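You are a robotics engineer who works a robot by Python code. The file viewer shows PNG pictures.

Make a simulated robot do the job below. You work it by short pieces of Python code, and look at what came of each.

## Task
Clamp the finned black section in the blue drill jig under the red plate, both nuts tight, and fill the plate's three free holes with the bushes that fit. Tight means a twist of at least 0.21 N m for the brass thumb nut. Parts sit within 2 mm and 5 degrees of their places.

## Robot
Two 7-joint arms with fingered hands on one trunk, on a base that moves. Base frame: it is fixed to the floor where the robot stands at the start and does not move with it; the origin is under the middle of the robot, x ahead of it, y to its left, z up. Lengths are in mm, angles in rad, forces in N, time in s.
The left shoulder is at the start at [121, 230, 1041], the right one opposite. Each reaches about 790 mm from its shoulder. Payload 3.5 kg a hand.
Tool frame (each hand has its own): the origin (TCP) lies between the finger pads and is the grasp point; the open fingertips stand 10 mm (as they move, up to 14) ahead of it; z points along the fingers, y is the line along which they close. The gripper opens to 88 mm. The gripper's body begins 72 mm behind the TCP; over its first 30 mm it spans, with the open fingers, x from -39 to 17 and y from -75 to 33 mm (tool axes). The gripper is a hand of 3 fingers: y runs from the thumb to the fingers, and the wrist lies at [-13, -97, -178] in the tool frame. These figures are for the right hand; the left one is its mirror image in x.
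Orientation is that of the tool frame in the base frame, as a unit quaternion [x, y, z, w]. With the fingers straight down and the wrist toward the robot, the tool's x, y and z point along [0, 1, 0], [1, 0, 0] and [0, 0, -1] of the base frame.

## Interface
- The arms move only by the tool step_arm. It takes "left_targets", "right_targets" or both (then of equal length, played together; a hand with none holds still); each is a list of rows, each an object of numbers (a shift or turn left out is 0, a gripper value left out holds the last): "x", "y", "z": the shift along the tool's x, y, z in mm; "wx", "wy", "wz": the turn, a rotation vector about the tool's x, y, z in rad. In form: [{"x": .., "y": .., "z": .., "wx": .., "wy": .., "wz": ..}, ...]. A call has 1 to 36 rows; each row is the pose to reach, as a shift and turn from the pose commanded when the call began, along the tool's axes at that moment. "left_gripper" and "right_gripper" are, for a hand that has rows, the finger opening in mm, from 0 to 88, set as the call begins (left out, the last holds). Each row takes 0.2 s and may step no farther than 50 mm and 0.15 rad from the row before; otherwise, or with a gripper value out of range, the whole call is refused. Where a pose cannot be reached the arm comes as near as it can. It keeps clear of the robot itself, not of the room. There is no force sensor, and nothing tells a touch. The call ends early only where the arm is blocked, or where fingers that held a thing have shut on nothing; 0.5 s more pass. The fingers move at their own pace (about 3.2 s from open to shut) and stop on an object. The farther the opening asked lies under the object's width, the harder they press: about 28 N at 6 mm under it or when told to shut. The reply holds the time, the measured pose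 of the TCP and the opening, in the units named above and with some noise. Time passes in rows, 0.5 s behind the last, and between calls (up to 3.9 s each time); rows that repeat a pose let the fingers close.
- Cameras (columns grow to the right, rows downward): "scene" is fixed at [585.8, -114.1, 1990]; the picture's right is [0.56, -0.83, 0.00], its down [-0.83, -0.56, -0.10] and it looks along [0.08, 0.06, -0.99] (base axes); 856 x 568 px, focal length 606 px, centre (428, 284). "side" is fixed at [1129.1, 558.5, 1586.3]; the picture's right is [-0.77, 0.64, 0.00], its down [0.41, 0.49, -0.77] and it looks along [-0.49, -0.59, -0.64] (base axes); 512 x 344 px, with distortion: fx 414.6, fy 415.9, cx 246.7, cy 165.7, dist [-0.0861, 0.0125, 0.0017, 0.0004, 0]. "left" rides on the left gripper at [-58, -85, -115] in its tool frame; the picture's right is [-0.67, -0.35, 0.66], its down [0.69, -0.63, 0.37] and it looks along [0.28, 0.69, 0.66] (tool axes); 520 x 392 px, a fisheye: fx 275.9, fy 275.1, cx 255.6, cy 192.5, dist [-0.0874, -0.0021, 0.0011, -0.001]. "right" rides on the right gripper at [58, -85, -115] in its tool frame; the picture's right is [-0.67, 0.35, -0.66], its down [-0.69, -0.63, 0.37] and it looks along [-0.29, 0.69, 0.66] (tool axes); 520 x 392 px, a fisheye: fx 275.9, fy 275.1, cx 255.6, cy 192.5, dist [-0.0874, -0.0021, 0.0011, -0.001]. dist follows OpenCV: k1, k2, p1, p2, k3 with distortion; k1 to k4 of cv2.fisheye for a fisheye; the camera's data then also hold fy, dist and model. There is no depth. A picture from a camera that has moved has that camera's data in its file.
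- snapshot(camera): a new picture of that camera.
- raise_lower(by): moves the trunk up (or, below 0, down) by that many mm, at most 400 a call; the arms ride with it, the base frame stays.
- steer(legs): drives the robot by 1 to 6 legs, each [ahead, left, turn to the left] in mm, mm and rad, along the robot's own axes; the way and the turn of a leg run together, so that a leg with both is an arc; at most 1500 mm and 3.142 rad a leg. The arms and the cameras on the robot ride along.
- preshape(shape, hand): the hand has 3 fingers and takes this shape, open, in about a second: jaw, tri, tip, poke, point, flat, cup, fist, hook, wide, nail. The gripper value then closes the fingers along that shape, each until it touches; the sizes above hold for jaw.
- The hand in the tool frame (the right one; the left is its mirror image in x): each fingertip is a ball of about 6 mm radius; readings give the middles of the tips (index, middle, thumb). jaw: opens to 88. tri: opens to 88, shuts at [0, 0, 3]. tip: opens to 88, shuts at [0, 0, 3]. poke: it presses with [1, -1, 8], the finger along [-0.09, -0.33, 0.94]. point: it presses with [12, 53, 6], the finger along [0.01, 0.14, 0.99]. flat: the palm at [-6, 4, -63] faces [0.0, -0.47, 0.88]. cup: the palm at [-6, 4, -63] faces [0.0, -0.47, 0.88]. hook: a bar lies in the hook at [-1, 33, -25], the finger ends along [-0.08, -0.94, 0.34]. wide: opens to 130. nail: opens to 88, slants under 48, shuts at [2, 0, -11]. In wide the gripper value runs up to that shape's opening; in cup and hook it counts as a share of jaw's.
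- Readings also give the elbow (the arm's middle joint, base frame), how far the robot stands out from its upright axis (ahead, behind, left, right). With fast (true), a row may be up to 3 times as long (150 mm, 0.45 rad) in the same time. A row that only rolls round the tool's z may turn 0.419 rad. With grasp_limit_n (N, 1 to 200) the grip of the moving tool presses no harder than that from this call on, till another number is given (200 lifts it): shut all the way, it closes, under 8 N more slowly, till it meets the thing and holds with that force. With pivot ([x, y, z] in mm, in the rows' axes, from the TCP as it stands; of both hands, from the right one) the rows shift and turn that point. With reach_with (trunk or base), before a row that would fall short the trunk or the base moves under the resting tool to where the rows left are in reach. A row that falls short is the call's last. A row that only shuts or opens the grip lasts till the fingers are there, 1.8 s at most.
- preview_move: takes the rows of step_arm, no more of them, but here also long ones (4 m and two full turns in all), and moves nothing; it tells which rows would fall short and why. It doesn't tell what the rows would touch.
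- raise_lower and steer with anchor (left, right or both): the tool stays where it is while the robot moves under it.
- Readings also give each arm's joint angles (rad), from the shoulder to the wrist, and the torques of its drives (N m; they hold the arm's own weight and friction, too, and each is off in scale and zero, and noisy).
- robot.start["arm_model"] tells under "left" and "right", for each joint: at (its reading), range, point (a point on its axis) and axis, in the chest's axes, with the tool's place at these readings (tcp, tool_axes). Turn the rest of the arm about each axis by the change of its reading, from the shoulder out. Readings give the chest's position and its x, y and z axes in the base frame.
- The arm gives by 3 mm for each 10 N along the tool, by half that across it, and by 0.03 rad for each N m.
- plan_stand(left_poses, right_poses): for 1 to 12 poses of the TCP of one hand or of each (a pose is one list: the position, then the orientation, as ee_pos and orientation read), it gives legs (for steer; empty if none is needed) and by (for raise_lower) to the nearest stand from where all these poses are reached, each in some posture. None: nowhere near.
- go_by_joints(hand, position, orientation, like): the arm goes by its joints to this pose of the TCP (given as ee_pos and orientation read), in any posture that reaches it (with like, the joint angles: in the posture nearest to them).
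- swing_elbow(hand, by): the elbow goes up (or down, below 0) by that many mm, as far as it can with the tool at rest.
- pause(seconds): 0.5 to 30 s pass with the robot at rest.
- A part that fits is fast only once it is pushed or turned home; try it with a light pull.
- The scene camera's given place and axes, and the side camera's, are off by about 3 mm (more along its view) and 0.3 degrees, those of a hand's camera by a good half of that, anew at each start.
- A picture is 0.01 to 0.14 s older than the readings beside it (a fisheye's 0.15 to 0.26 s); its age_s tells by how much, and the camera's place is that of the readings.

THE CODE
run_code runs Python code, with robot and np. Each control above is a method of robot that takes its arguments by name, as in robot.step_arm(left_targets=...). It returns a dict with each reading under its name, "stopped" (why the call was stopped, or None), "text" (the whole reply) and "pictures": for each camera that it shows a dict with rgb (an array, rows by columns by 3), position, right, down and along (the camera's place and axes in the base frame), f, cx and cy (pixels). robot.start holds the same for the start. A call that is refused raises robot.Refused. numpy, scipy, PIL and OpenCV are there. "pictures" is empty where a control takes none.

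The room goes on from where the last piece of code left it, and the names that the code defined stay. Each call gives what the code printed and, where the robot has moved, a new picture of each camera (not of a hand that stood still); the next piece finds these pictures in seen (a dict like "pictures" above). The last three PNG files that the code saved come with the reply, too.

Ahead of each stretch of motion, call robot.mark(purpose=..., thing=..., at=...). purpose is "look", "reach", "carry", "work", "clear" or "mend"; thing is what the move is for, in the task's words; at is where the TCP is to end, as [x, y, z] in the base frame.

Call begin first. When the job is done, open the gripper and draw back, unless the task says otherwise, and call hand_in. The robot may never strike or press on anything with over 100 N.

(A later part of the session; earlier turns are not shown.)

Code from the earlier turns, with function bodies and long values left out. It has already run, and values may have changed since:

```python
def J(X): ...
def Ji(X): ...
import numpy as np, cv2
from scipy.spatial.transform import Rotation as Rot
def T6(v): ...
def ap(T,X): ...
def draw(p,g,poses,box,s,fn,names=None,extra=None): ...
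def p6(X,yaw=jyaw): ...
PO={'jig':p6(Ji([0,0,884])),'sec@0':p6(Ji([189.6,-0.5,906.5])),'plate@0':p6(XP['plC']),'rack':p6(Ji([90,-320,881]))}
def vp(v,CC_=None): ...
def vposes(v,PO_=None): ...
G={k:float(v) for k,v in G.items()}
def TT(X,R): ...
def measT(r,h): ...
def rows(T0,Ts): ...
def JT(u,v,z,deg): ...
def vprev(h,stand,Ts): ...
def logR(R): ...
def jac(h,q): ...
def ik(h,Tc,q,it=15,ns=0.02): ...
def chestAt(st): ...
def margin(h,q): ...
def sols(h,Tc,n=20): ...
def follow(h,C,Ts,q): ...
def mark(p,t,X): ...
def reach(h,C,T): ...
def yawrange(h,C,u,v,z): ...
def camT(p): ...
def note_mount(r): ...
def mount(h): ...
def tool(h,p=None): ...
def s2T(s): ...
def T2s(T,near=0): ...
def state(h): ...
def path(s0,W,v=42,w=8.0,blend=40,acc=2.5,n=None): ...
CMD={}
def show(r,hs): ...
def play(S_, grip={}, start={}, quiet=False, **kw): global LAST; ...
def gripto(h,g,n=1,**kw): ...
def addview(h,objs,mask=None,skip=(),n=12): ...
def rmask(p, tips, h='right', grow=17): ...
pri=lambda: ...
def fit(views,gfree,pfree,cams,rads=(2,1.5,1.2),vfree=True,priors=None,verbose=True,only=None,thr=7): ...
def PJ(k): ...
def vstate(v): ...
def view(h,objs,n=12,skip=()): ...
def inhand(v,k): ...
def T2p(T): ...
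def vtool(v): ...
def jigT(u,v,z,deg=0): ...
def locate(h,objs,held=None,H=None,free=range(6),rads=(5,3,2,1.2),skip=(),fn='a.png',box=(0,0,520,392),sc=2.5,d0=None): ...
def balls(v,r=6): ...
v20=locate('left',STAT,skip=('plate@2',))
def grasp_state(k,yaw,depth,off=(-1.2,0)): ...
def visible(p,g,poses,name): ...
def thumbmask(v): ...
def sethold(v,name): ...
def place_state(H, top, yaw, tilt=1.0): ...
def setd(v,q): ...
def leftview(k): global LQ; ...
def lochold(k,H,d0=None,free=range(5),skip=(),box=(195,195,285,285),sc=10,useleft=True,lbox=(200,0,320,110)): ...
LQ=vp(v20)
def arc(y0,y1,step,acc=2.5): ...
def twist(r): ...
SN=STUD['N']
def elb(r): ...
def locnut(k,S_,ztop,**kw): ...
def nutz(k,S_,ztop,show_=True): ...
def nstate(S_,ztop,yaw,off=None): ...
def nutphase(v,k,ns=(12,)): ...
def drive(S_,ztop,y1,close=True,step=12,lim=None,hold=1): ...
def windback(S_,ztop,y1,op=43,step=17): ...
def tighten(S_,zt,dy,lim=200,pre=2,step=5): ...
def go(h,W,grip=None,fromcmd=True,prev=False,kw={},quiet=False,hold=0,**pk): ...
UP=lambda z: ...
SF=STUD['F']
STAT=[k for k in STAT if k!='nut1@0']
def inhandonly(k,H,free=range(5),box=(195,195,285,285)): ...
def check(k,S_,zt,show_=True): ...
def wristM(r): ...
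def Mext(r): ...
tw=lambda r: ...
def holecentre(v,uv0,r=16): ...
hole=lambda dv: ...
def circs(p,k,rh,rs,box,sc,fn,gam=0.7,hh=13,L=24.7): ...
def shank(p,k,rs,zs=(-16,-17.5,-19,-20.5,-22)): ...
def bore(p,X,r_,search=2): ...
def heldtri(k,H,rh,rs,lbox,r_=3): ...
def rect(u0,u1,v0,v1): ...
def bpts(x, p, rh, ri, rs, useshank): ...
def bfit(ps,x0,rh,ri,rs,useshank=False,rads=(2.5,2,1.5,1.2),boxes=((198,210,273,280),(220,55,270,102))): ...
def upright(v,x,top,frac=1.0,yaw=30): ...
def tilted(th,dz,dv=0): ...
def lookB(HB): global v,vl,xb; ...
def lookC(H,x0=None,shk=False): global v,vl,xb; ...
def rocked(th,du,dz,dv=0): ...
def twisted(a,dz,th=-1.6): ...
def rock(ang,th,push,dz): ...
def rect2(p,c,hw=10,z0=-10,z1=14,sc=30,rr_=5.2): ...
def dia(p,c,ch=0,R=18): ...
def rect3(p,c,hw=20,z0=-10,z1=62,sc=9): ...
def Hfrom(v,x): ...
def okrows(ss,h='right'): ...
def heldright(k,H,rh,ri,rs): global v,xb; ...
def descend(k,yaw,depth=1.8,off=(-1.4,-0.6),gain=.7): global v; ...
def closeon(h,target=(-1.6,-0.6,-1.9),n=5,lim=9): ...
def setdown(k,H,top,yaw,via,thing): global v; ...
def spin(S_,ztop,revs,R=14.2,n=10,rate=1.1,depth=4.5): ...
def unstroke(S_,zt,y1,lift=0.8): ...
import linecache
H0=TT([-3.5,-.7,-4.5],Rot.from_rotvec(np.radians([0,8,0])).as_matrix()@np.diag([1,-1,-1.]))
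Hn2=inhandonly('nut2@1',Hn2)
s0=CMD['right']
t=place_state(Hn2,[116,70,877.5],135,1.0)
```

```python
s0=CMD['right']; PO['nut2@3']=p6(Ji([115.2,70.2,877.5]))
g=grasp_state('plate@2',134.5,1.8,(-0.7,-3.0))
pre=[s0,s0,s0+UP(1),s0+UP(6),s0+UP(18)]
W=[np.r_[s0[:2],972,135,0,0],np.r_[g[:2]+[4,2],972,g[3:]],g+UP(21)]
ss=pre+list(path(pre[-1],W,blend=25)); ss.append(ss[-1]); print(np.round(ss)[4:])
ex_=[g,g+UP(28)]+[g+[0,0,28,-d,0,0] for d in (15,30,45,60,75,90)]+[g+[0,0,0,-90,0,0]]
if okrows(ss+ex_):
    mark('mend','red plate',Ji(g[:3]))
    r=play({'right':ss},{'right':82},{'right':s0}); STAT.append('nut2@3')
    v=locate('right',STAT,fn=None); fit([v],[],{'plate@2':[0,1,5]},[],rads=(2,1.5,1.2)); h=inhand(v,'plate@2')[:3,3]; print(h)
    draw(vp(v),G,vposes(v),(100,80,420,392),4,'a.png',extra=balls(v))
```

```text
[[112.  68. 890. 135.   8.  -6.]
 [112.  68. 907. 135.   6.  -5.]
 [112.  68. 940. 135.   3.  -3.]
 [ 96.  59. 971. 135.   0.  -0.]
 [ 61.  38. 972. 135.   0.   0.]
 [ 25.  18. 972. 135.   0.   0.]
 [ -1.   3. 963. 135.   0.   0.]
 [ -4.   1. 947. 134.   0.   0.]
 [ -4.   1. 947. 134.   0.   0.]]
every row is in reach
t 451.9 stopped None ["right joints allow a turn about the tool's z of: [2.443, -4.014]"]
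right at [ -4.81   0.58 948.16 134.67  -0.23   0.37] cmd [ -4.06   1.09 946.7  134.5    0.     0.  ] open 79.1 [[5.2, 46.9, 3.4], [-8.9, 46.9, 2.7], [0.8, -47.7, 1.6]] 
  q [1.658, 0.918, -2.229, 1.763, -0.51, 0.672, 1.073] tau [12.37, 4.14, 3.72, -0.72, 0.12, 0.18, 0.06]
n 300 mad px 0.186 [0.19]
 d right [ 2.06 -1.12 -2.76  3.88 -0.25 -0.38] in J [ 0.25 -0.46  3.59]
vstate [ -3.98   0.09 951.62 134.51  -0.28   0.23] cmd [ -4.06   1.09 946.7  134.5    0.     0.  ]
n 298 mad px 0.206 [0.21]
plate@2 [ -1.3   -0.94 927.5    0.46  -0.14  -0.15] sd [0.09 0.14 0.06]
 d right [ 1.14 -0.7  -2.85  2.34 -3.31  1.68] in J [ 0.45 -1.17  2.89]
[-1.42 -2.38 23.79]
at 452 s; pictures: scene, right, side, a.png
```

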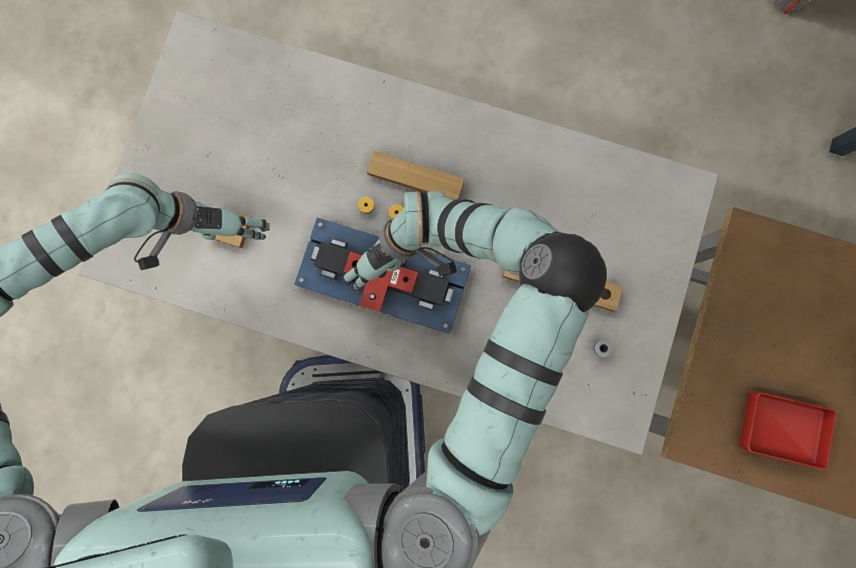

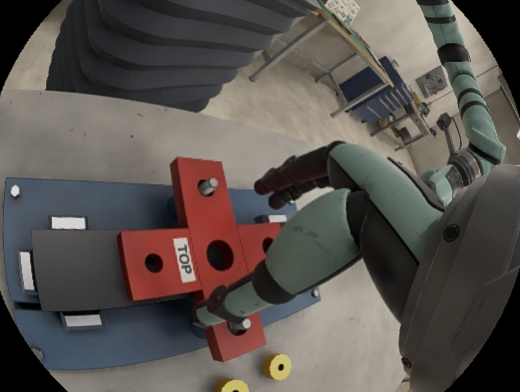

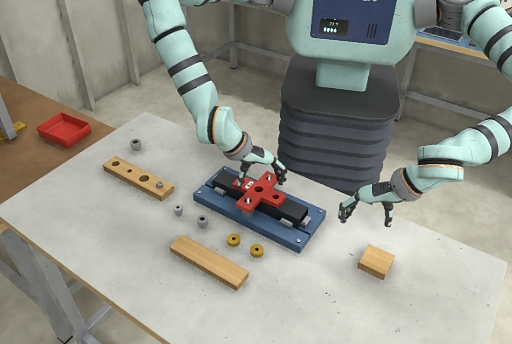

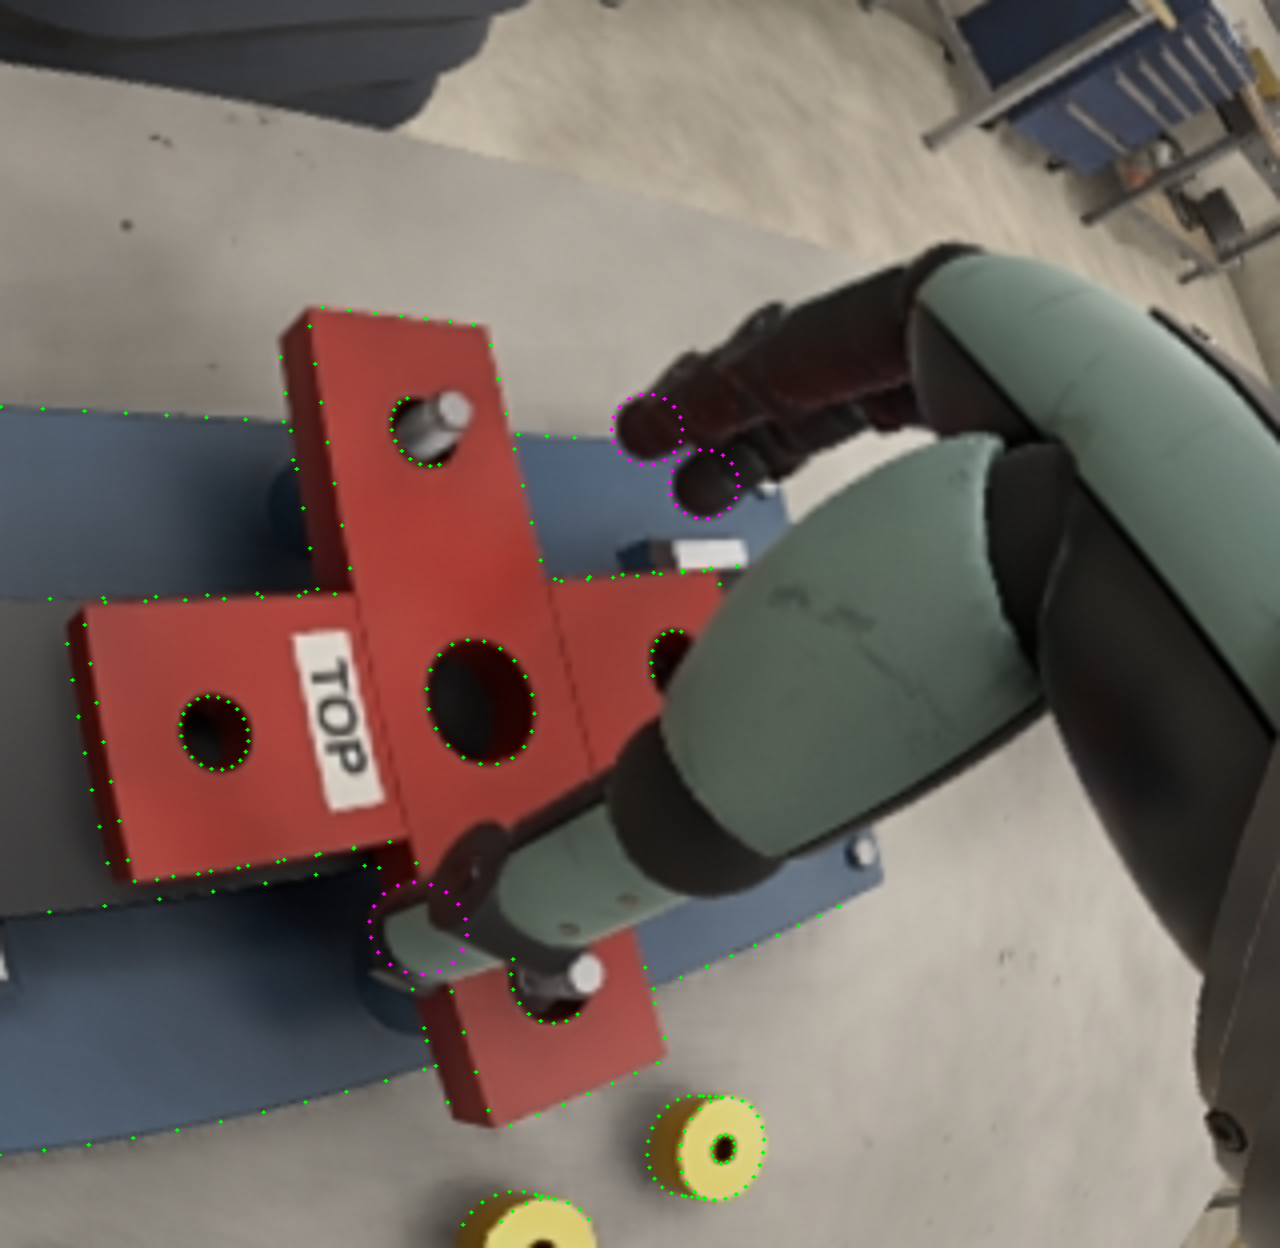

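```python
s0=CMD['right']; g=grasp_state('plate@2',134.5,2.2,(-0.6,-2.8))
r=play({'right':[s0+(g-s0)*x for x in (.3,.7,.93,1)]},{},{'right':s0})
v=locate('right',STAT,fn=None); h=inhand(v,'plate@2')[:3,3]; print(h, Mext(r))
draw(vp(v),G,vposes(v),(100,80,420,392),4,'a.png',extra=balls(v))
```

```text
t 453.0 stopped None ["right joints allow a turn about the tool's z of: [2.443, -3.84]"]
right at [ -3.19   0.24 925.46 134.66  -0.23   0.35] cmd [ -3.69   0.64 925.3  134.5    0.     0.  ] open 79.1 [[5.2, 46.9, 3.4], [-8.9, 46.9, 2.7], [0.8, -47.7, 1.6]] 
  q [1.593, 0.887, -2.215, 1.71, -0.508, 0.658, 1.047] tau [12.26, 3.52, 3.79, -0.78, 0.14, 0.21, 0.05]
n 266 mad px 0.204 [0.2]
 d right [-0.22 -1.59 -0.48 -0.4  -1.57 -0.38] in J [-1.39 -0.54  0.77]
vstate [ -4.59  -0.12 926.38 134.63  -0.15   0.38] cmd [ -3.69   0.64 925.3  134.5    0.     0.  ]
[-1.77 -2.89 -1.14] [ 0.01 -0.01  0.  ]
at 453 s; pictures: scene, right, side, a.png
```

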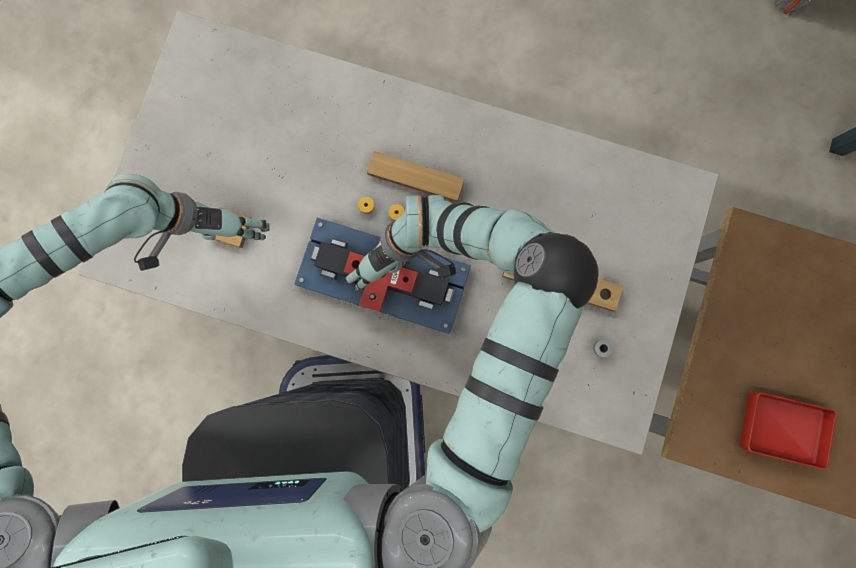

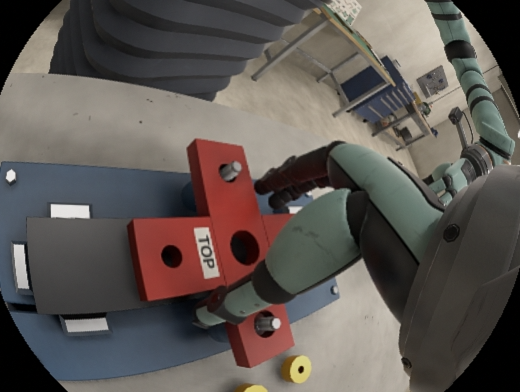

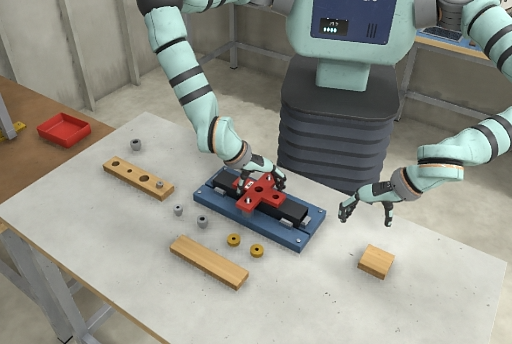

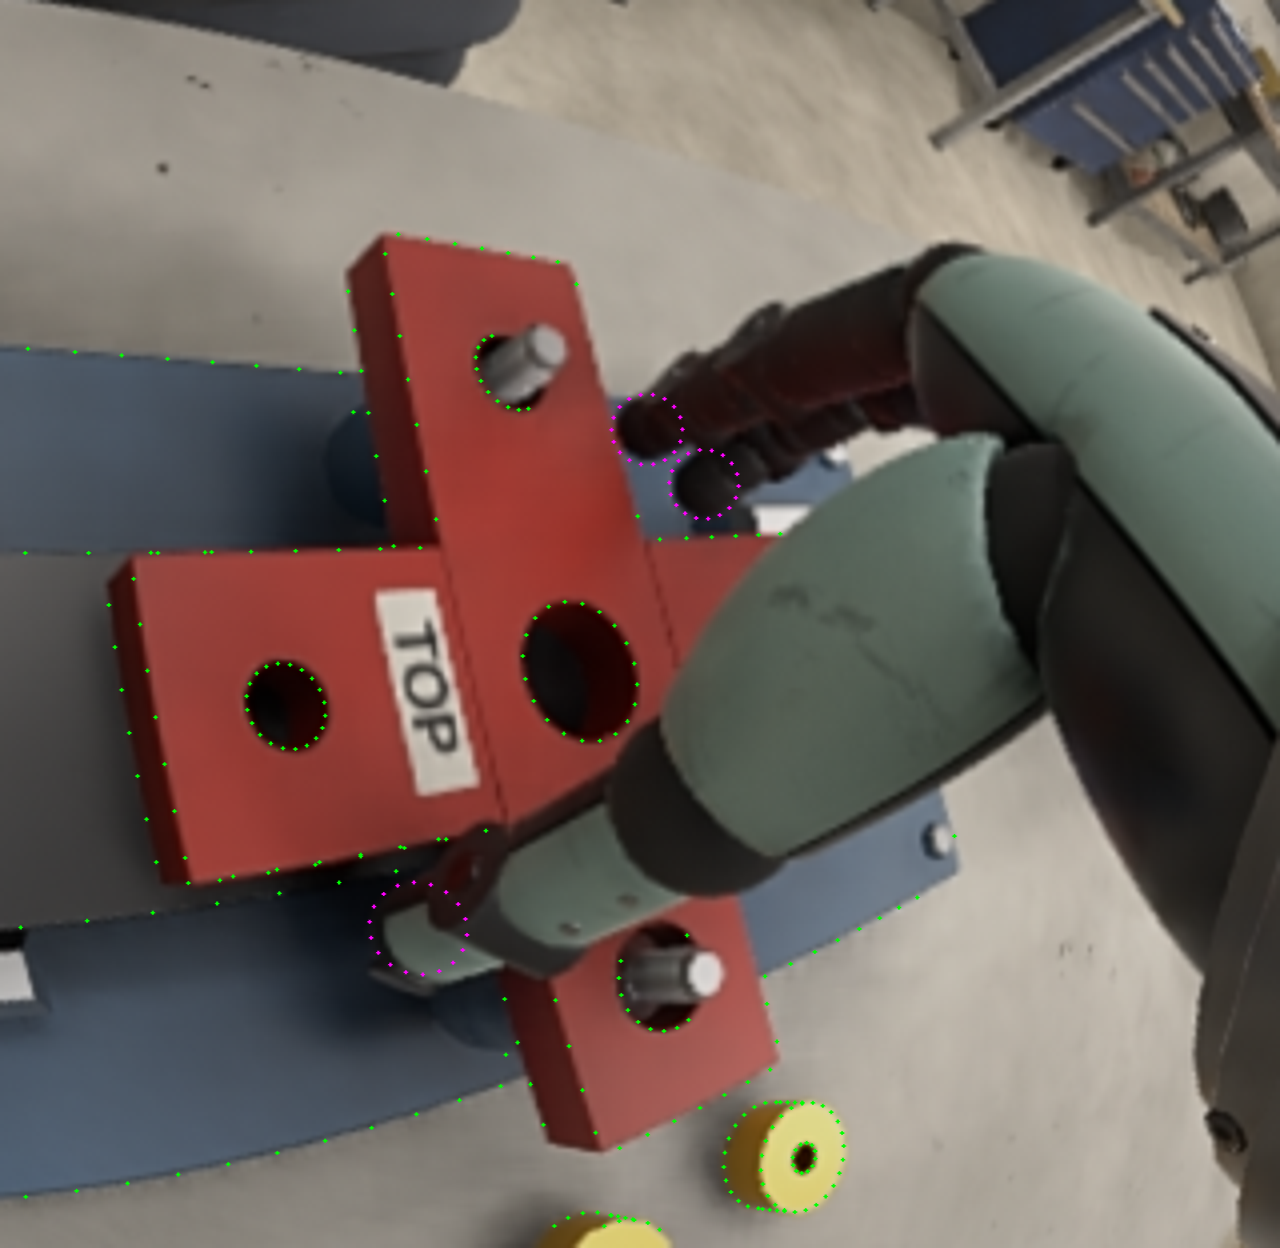

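```python
r=closeon(h,(-0.4,-1.3,-2.0),n=6,lim=200); print(Mext(r))
STAT.remove('plate@2'); PO['plate@3']=PO['plate@2'].copy()
def platehold(H=None,box=(100,80,420,392),sc=4):
    k='plate@3'; v=view('right',STAT+[k])
    if H is not None: PO[k]=T2p(vtool(v)@H)
    fit([v],[],{},[],rads=(5,3,2,1.5),only=STAT,verbose=False)
    if H is not None: PO[k]=T2p(vtool(v)@H)
    fit([v],[],{k:range(6)},[],rads=(4,3,2,1.2),vfree=False,only=[k],verbose=False)
    fit([v],[],{k:range(6)},[],rads=(2,1.5,1.2)); Hn=inhand(v,k)
    print('vstate',vstate(v),'cmd',CMD['right'],'\ninhand',Hn[:3,3],np.degrees(Hn[:2,2]),np.degrees(np.arctan2(Hn[1,0],Hn[0,0])))
    draw(vp(v),G,vposes(v),box,sc,'a.png',extra=balls(v)); return v,Hn
v,HP=platehold()
```

```text
t 454.5 stopped None ["right joints allow a turn about the tool's z of: [2.443, -3.84]"]
right at [ -2.67  -0.02 924.28 134.76  -0.11   0.09] cmd [ -2.03   0.71 924.7  134.5    0.    -0.  ] open 56.1 [[3.5, 30.9, 3.3], [-7.3, 38.5, 2.8], [-0.4, -33.4, 3.1]] 
  q [1.593, 0.885, -2.215, 1.707, -0.508, 0.658, 1.047] tau [11.17, 3.01, 2.69, 0.21, 0.11, 0.52, 0.13]
[ 0.06  0.35 -0.17]
n 255 mad px 0.193 [0.19]
plate@3 [ -2.39  -1.26 926.83   0.33  -0.17   0.13] sd [0.1  0.14 0.14 0.2  0.13 0.07]
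 d right [ 0.36 -0.25  0.42  0.03 -0.68 -3.34] in J [-0.27  0.54  0.05]
vstate [ -2.96   0.53 924.34 134.62  -0.13   0.23] cmd [ -2.03   0.71 924.7  134.5    0.    -0.  ] 
inhand [ 0.86 -1.67 -2.48] [0.05 0.1 ] -135.71622482263783
at 455 s; pictures: scene, right, side, a.png
```

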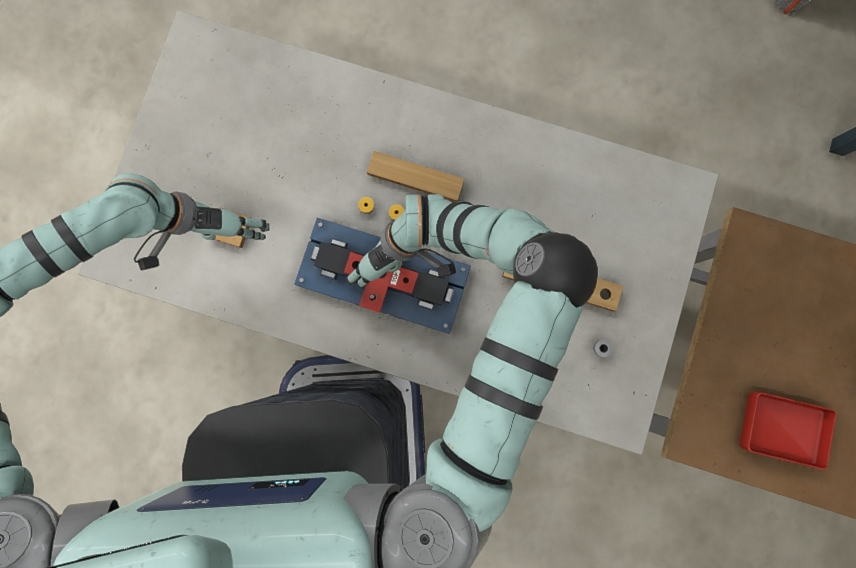

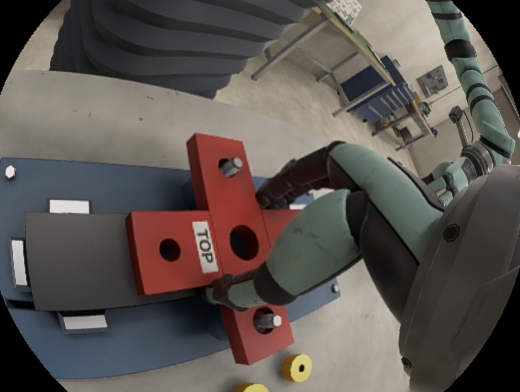

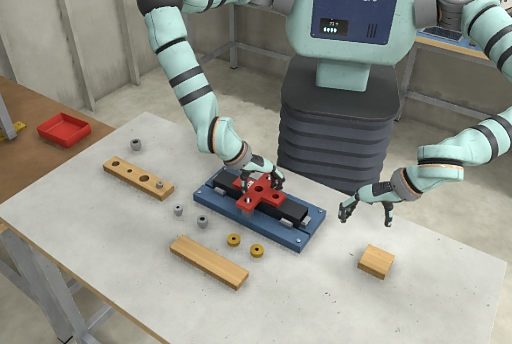

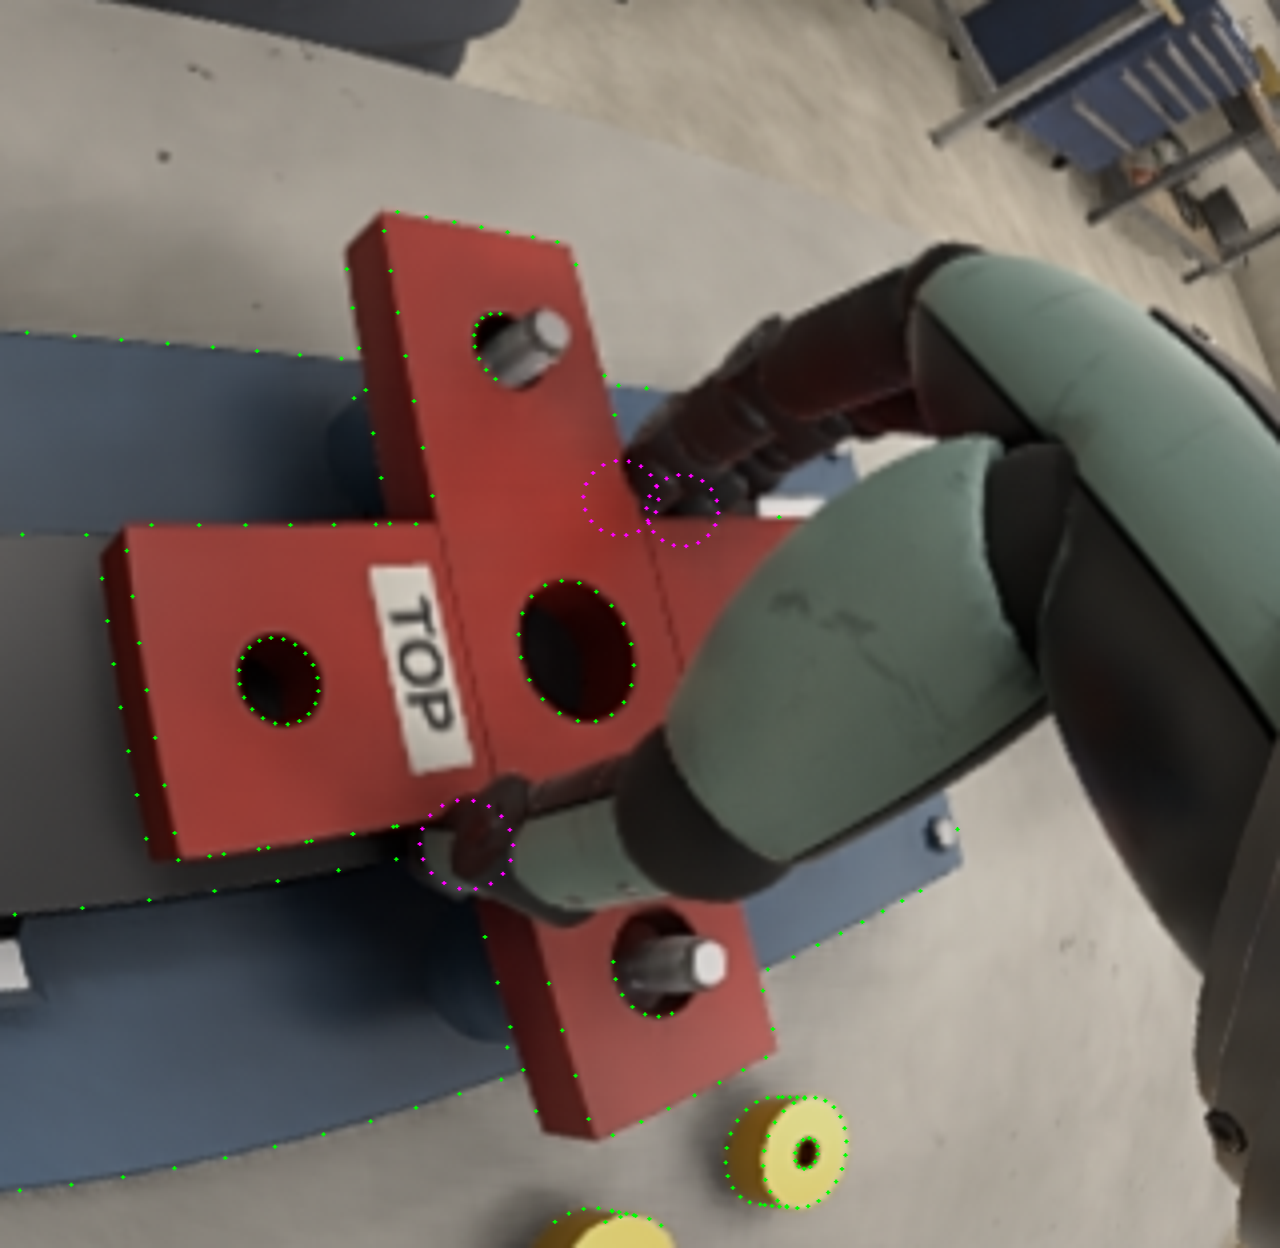

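```python
s0=CMD['right']; s1=s0+[0.4,0.3,0,0,0,0]
mark('mend','red plate',Ji([-1,0,950]))
r=play({'right':[s1+UP(z) for z in (2,6,12,20,28,32)]},{},{'right':s0}); print(Mext(r))
v,HP=platehold(HP); pj=PJ('plate@3')
if pj[2]>955 and max(abs(pj[4]),abs(pj[5]))<4:
    s=T2s(jigT(0,0,69,-90)@np.linalg.inv(HP),45); print(s); s0=CMD['right']
    ss=list(path(s0,[s+[0,0,4,8,0,0],s],blend=20)); ss.append(ss[-1])
    if okrows(ss):
        r=play({'right':ss},{},{'right':s0}); print(Mext(r)); v,HP=platehold(HP,box=(60,100,380,392))
```

```text
t 456.2 stopped None ["right joints allow a turn about the tool's z of: [2.443, -4.014]"]
right at [ -2.91   0.61 955.2  134.89  -0.19   0.27] cmd [ -1.63   1.01 956.7  134.5    0.     0.  ] open 55.2 [[3.5, 30.9, 3.3], [-8.2, 37.2, 2.6], [1.2, -34.1, 2.9]] 
  q [1.674, 0.927, -2.229, 1.765, -0.513, 0.688, 1.075] tau [12.75, 4.01, 4.61, -1.15, 0.26, 0.42, 0.03]
[-0.28  0.1  -0.1 ]
n 302 mad px 0.196 [0.2]
plate@3 [ -1.96  -1.4  955.97  -0.54  -0.51   0.71] sd [0.14 0.14 0.16 0.19 0.13 0.07]
 d right [-0.95  0.34  1.18  3.18 -2.76 -2.66] in J [-0.25  0.14 -1.52]
vstate [ -2.62   0.96 953.78 134.61  -0.13   0.25] cmd [ -1.63   1.01 956.7  134.5    0.     0.  ] 
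inhand [ 1.19 -2.15 -2.19] [-0.6  -0.05] -134.84057359653158
[  0.97   0.09 951.99  45.12  -0.46  -0.39]
every row is in reach
t 459.1 stopped None ["right joints allow a turn about the tool's z of: [0.873, -5.585]"]
right at [ -0.36  -0.66 952.8   44.86  -0.32  -0.48] cmd [  0.97   0.09 951.99  45.12  -0.46  -0.39] open 52.7 [[4.1, 31.9, 4.4], [-7.8, 38.3, 2.9], [-0.4, -33.8, 2.7]] 
  q [1.618, 1.0, -2.213, 2.267, 0.452, -0.967, 2.185] tau [10.5, 3.86, 4.28, 0.81, -0.45, -0.19, 0.09]
[-0.31  0.06  0.  ]
n 304 mad px 0.213 [0.21]
plate@3 [ -1.47  -0.66 954.68 -88.02  -0.33   0.31] sd [0.11 0.23 0.18 0.13 0.19 0.08]
 d right [ 1.52 -0.21  1.05 -6.28 11.17 13.69] in J [1.81 0.15 0.39]
vstate [  0.54   0.6  952.57  45.84  -0.63  -0.2 ] cmd [  0.97   0.09 951.99  45.12  -0.46  -0.39] 
inhand [ 0.54 -2.32 -2.1 ] [-0.57  0.13] -136.14075848669796
at 459 s; pictures: scene, right, side, a.png
```

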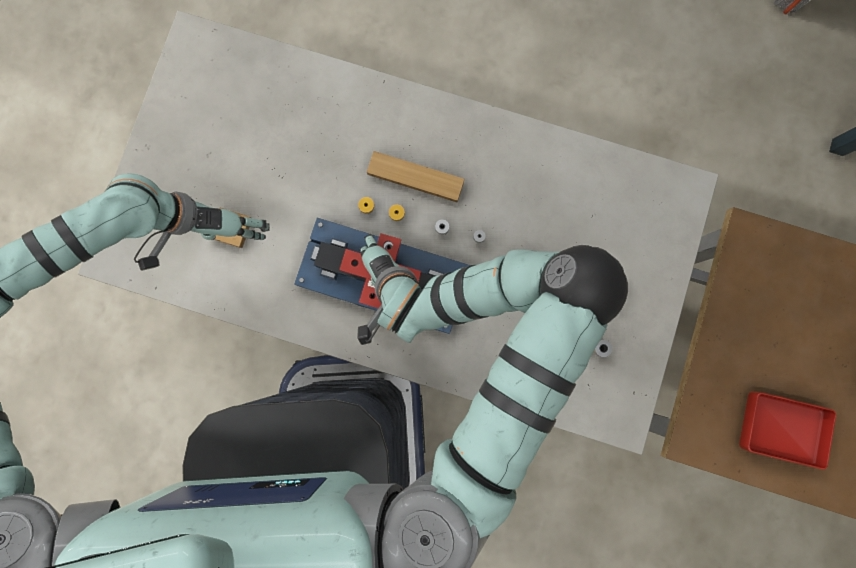

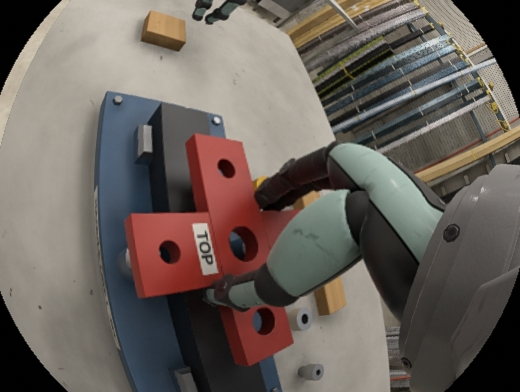

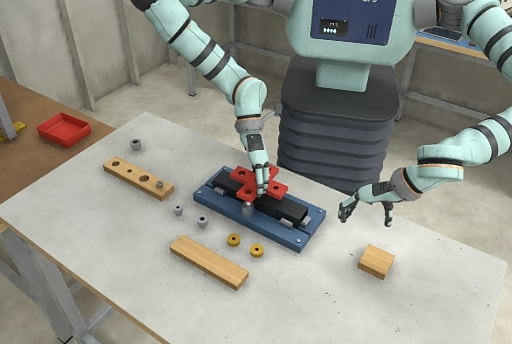

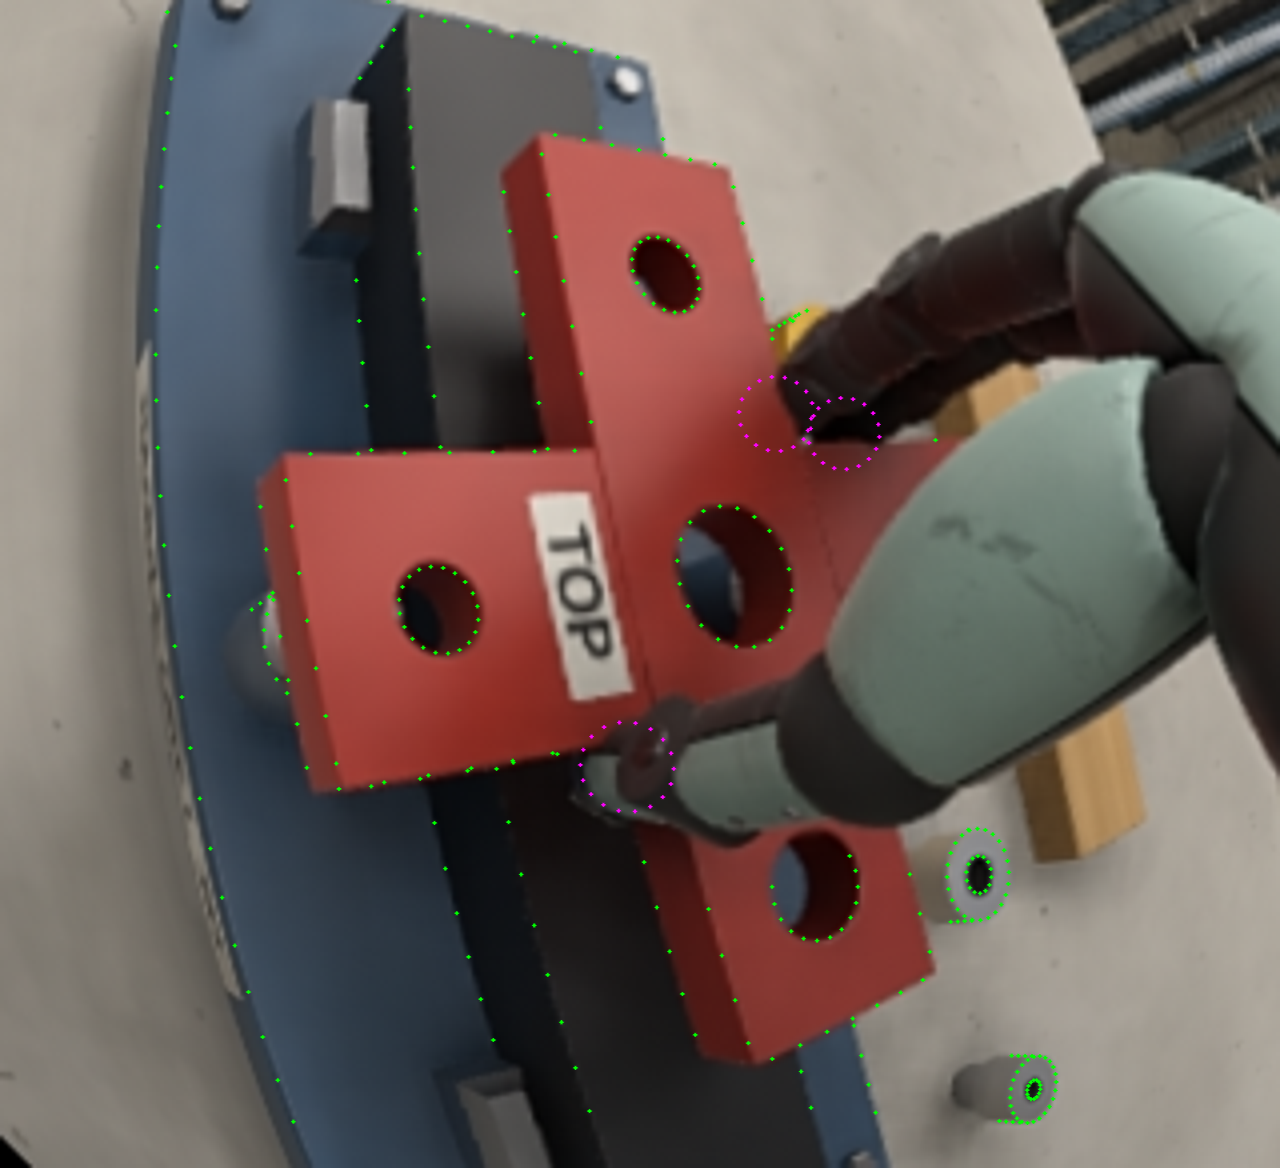

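```python
s0=CMD['right']; s=s0+[0.1,0.1,-4.6,-1.4,0,0]
r=play({'right':[(s0+s)/2,s]},{},{'right':s0}); print(Mext(r))
def plate2(H):
    v,Hn=platehold(H,box=(60,100,380,392))
    vl=view('left',STAT+['plate@3'],n=24); q=dict(LQ)
    for a in ('position','right','down','along'): vl['p'][a]=np.array(v20['p'][a])
    setd(vl,q); vl['skip']=tuple(x for x in STAT if x not in('jig','sec@2'))
    fit([vl],[],{},[],rads=(3,2,1.5,1.2),only=['jig','sec@2'],verbose=False)
    fit([v,vl],[],{'plate@3':range(6)},[],rads=(2,1.5,1.2))
    T=T6(PO['plate@3']); print('near hole off',J(ap(T,[[0,-46,-12]])[0])-[*SN[:2],0],'far hole off',J(ap(T,[[0,46,-12]])[0])-[*SF[:2],0])
    draw(vp(vl),G,vposes(vl),(190,0,320,130),8,'b.png',names=['plate','jig']); return v,inhand(v,'plate@3')
v,HP=plate2(HP)
```

```text
t 459.8 stopped None ["right joints allow a turn about the tool's z of: [0.873, -5.585]"]
right at [ -0.03   0.49 947.6   43.62  -0.36  -0.43] cmd [  1.07   0.19 947.39  43.72  -0.46  -0.39] open 52.7 [[4.1, 31.9, 4.4], [-9.3, 38.5, 2.7], [-0.4, -33.8, 2.7]] 
  q [1.599, 0.986, -2.203, 2.255, 0.463, -0.991, 2.206] tau [10.55, 3.43, 4.37, 0.89, -0.35, -0.21, 0.09]
[-0.2  -0.02  0.06]
n 307 mad px 0.198 [0.2]
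plate@3 [ -1.09  -0.09 951.45 -89.39  -0.12  -0.33] sd [0.12 0.22 0.18 0.12 0.19 0.08]
 d right [ 1.79  0.16 -0.55 -9.42  2.62 11.11] in J [ 0.89 -0.73  1.49]
vstate [  0.94   1.1  949.36  44.45  -0.42  -0.59] cmd [  1.07   0.19 947.39  43.72  -0.46  -0.39] 
inhand [ 0.54 -2.29 -2.1 ] [-0.4  -0.02] -136.15483336805255
n 578 mad px 0.208 [0.2, 0.22]
plate@3 [ -1.08  -0.06 951.43 -89.43  -0.11  -0.48] sd [0.11 0.18 0.12 0.09 0.12 0.07]
 d right [ 1.72  0.14 -0.52 -9.43  2.2  10.98] in J [ 0.85 -0.69  1.43]
 d left [ 1.32 -2.07 -1.75  0.01  1.94  1.92] in J [-2.75 -0.62  1.06]
near hole off [  0.43  -0.01 939.04] far hole off [  0.43   0.99 939.81]
at 460 s; pictures: scene, right, side, a.png, b.png
```

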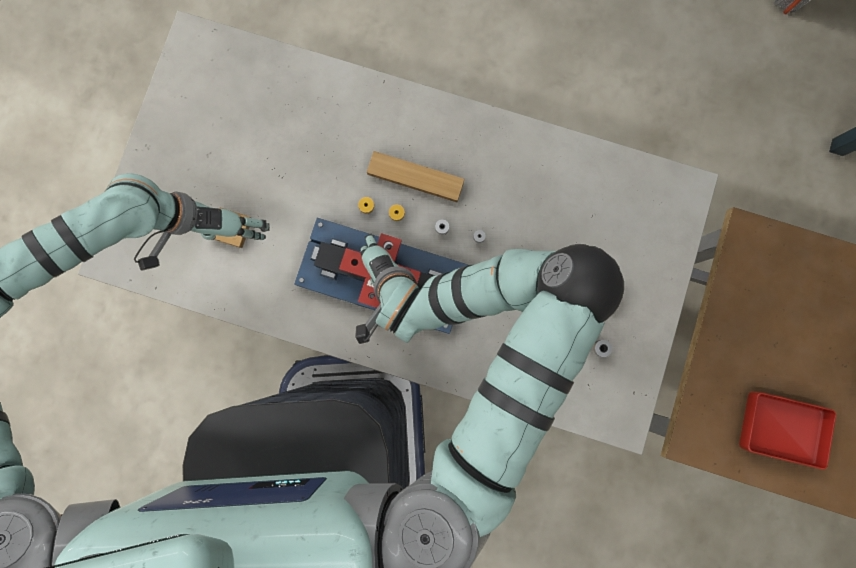

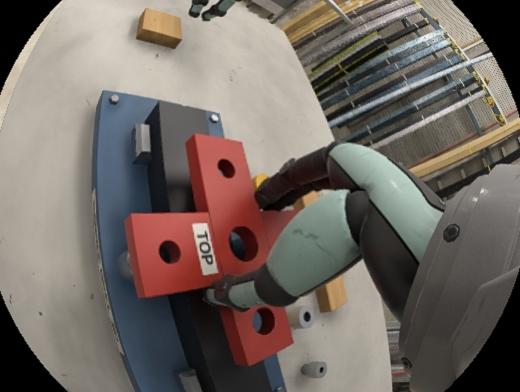

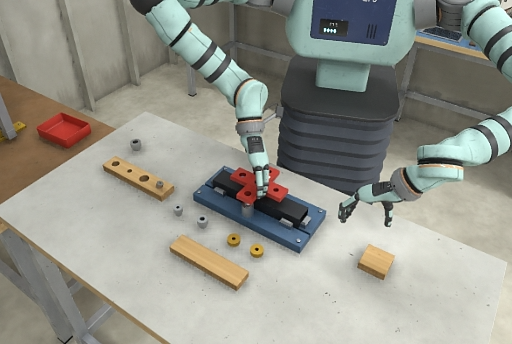

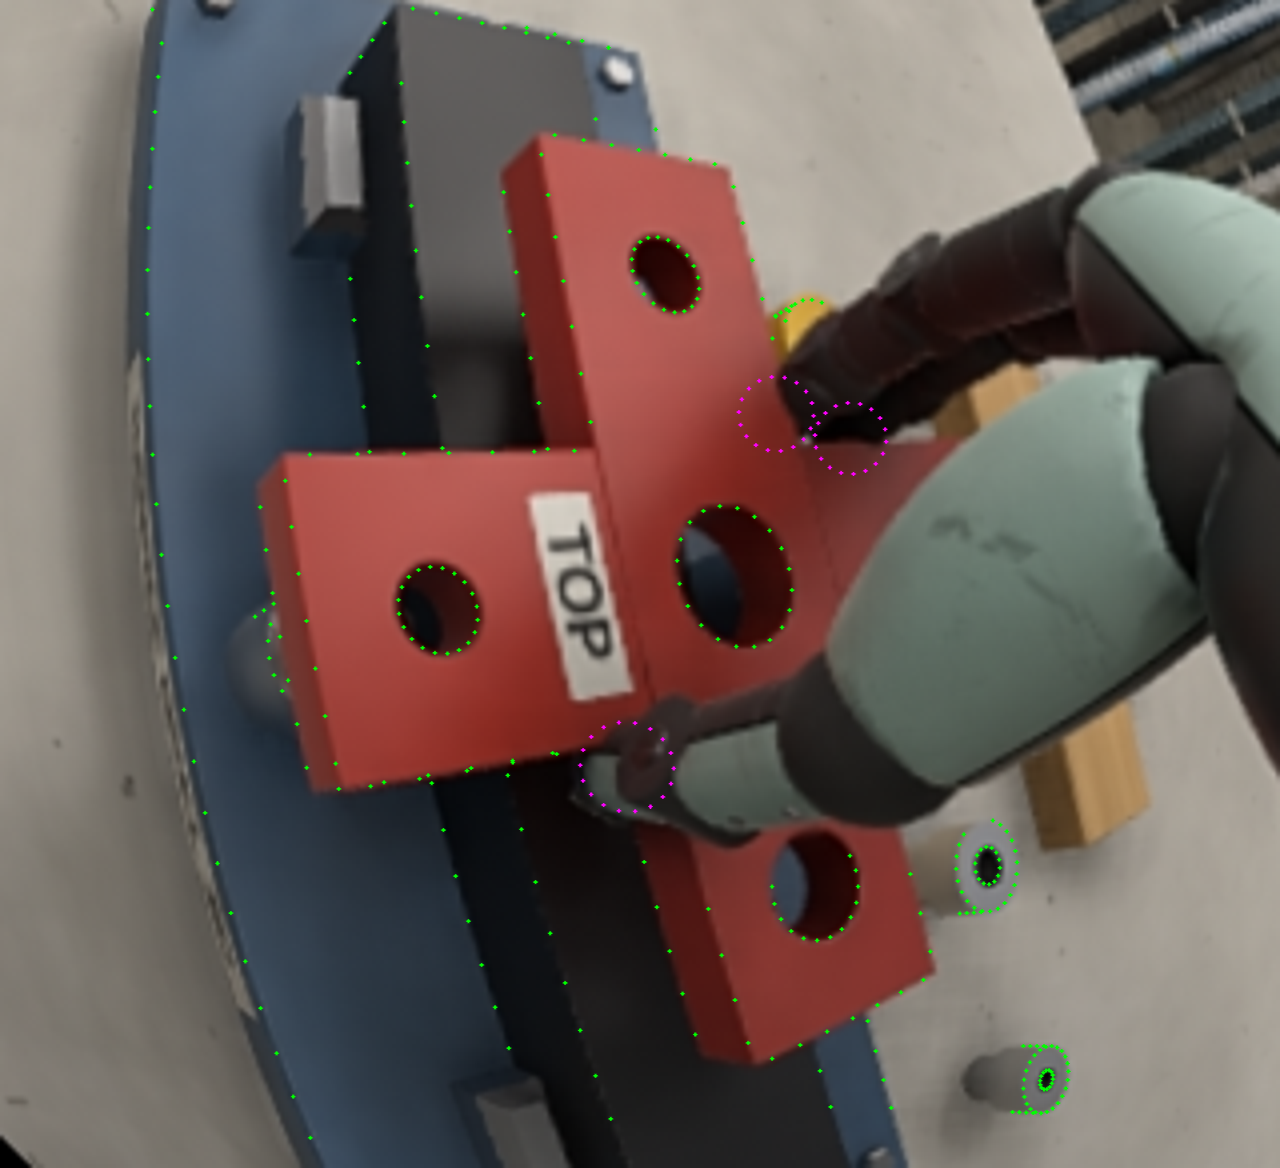

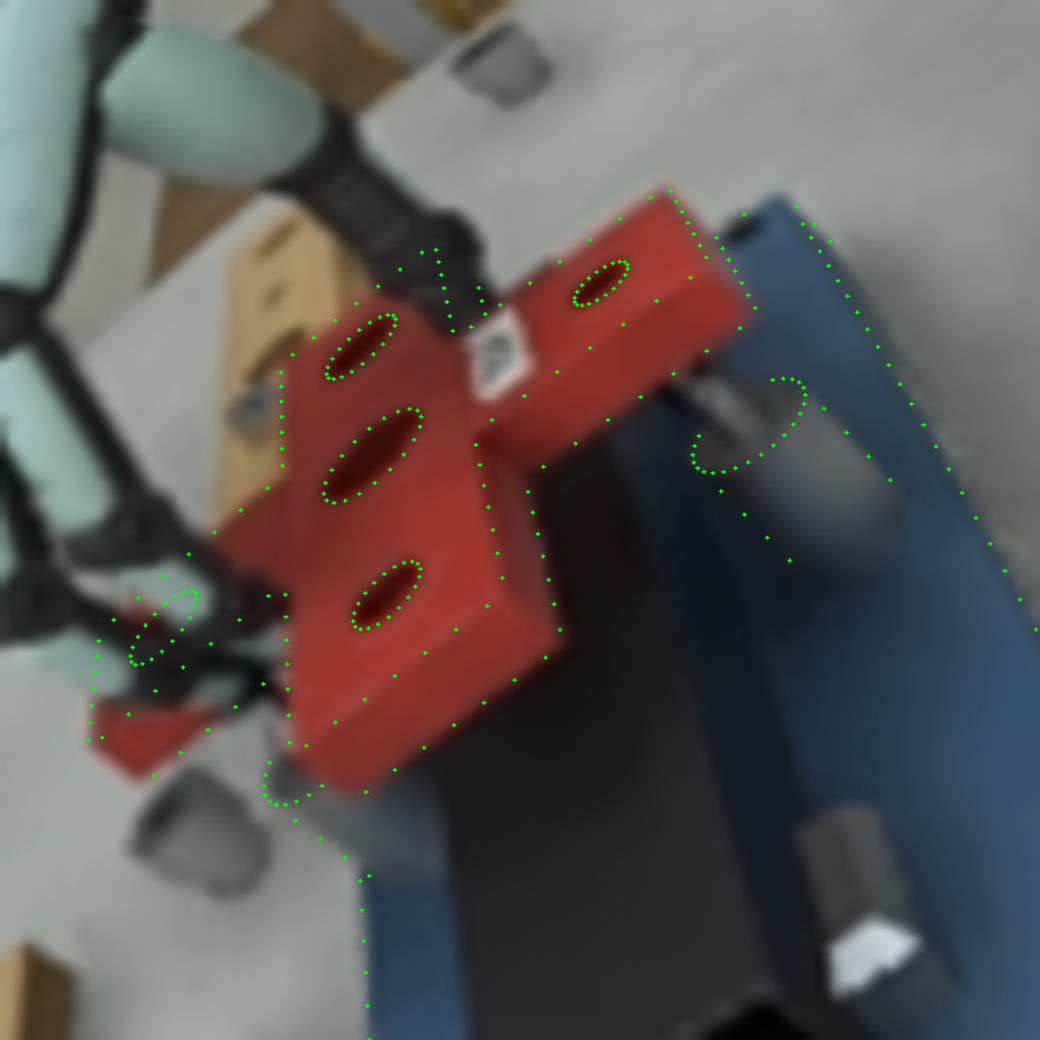

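```python
s0=CMD['right']; s=s0+[-0.3,-0.35,0,-0.4,0,0]
mark('mend','red plate',Ji([s[0],s[1],924]))
r=play({'right':[s+UP(-z) for z in (1.5,4,7,9)]},{},{'right':s0}); print(Mext(r))
v,HP2=plate2(HP)
```

```text
t 460.9 stopped None ["right joints allow a turn about the tool's z of: [0.873, -5.585]"]
right at [  0.97   0.28 937.81  43.59  -0.35  -0.43] cmd [  0.77  -0.16 938.39  43.32  -0.46  -0.39] open 52.9 [[4.1, 31.9, 4.4], [-9.3, 38.5, 2.7], [0.2, -33.9, 3.3]] 
  q [1.567, 0.977, -2.196, 2.236, 0.442, -0.995, 2.21] tau [10.76, 3.34, 4.35, 0.79, -0.39, -0.21, 0.09]
[-0.24  0.01  0.04]
n 314 mad px 0.207 [0.21]
plate@3 [ -1.09  -0.57 942.15 -91.19   0.02  -0.24] sd [0.12 0.24 0.16 0.12 0.2  0.08]
 d right [ 1.18 -0.79 -1.24 -1.5  -2.86  1.94] in J [-0.05  0.12  1.87]
vstate [  1.31   0.5  940.04  43.66  -0.36  -0.63] cmd [  0.77  -0.16 938.39  43.32  -0.46  -0.39] 
inhand [ 0.86 -2.46 -2.12] [-0.54  0.02] -135.14488784006272
n 601 mad px 0.205 [0.21, 0.2]
plate@3 [ -1.02  -0.5  942.07 -91.25  -0.01  -0.47] sd [0.11 0.16 0.12 0.09 0.12 0.07]
 d right [ 1.14 -0.91 -1.14 -0.98 -3.01  1.93] in J [-0.01  0.27  1.83]
 d left [ 1.09 -2.09 -1.87 -0.14  1.59  0.78] in J [-2.66 -0.59  1.29]
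near hole off [  0.5    1.03 929.69] far hole off [  0.47  -0.9  930.45]
at 461 s; pictures: scene, right, side, a.png, b.png
```

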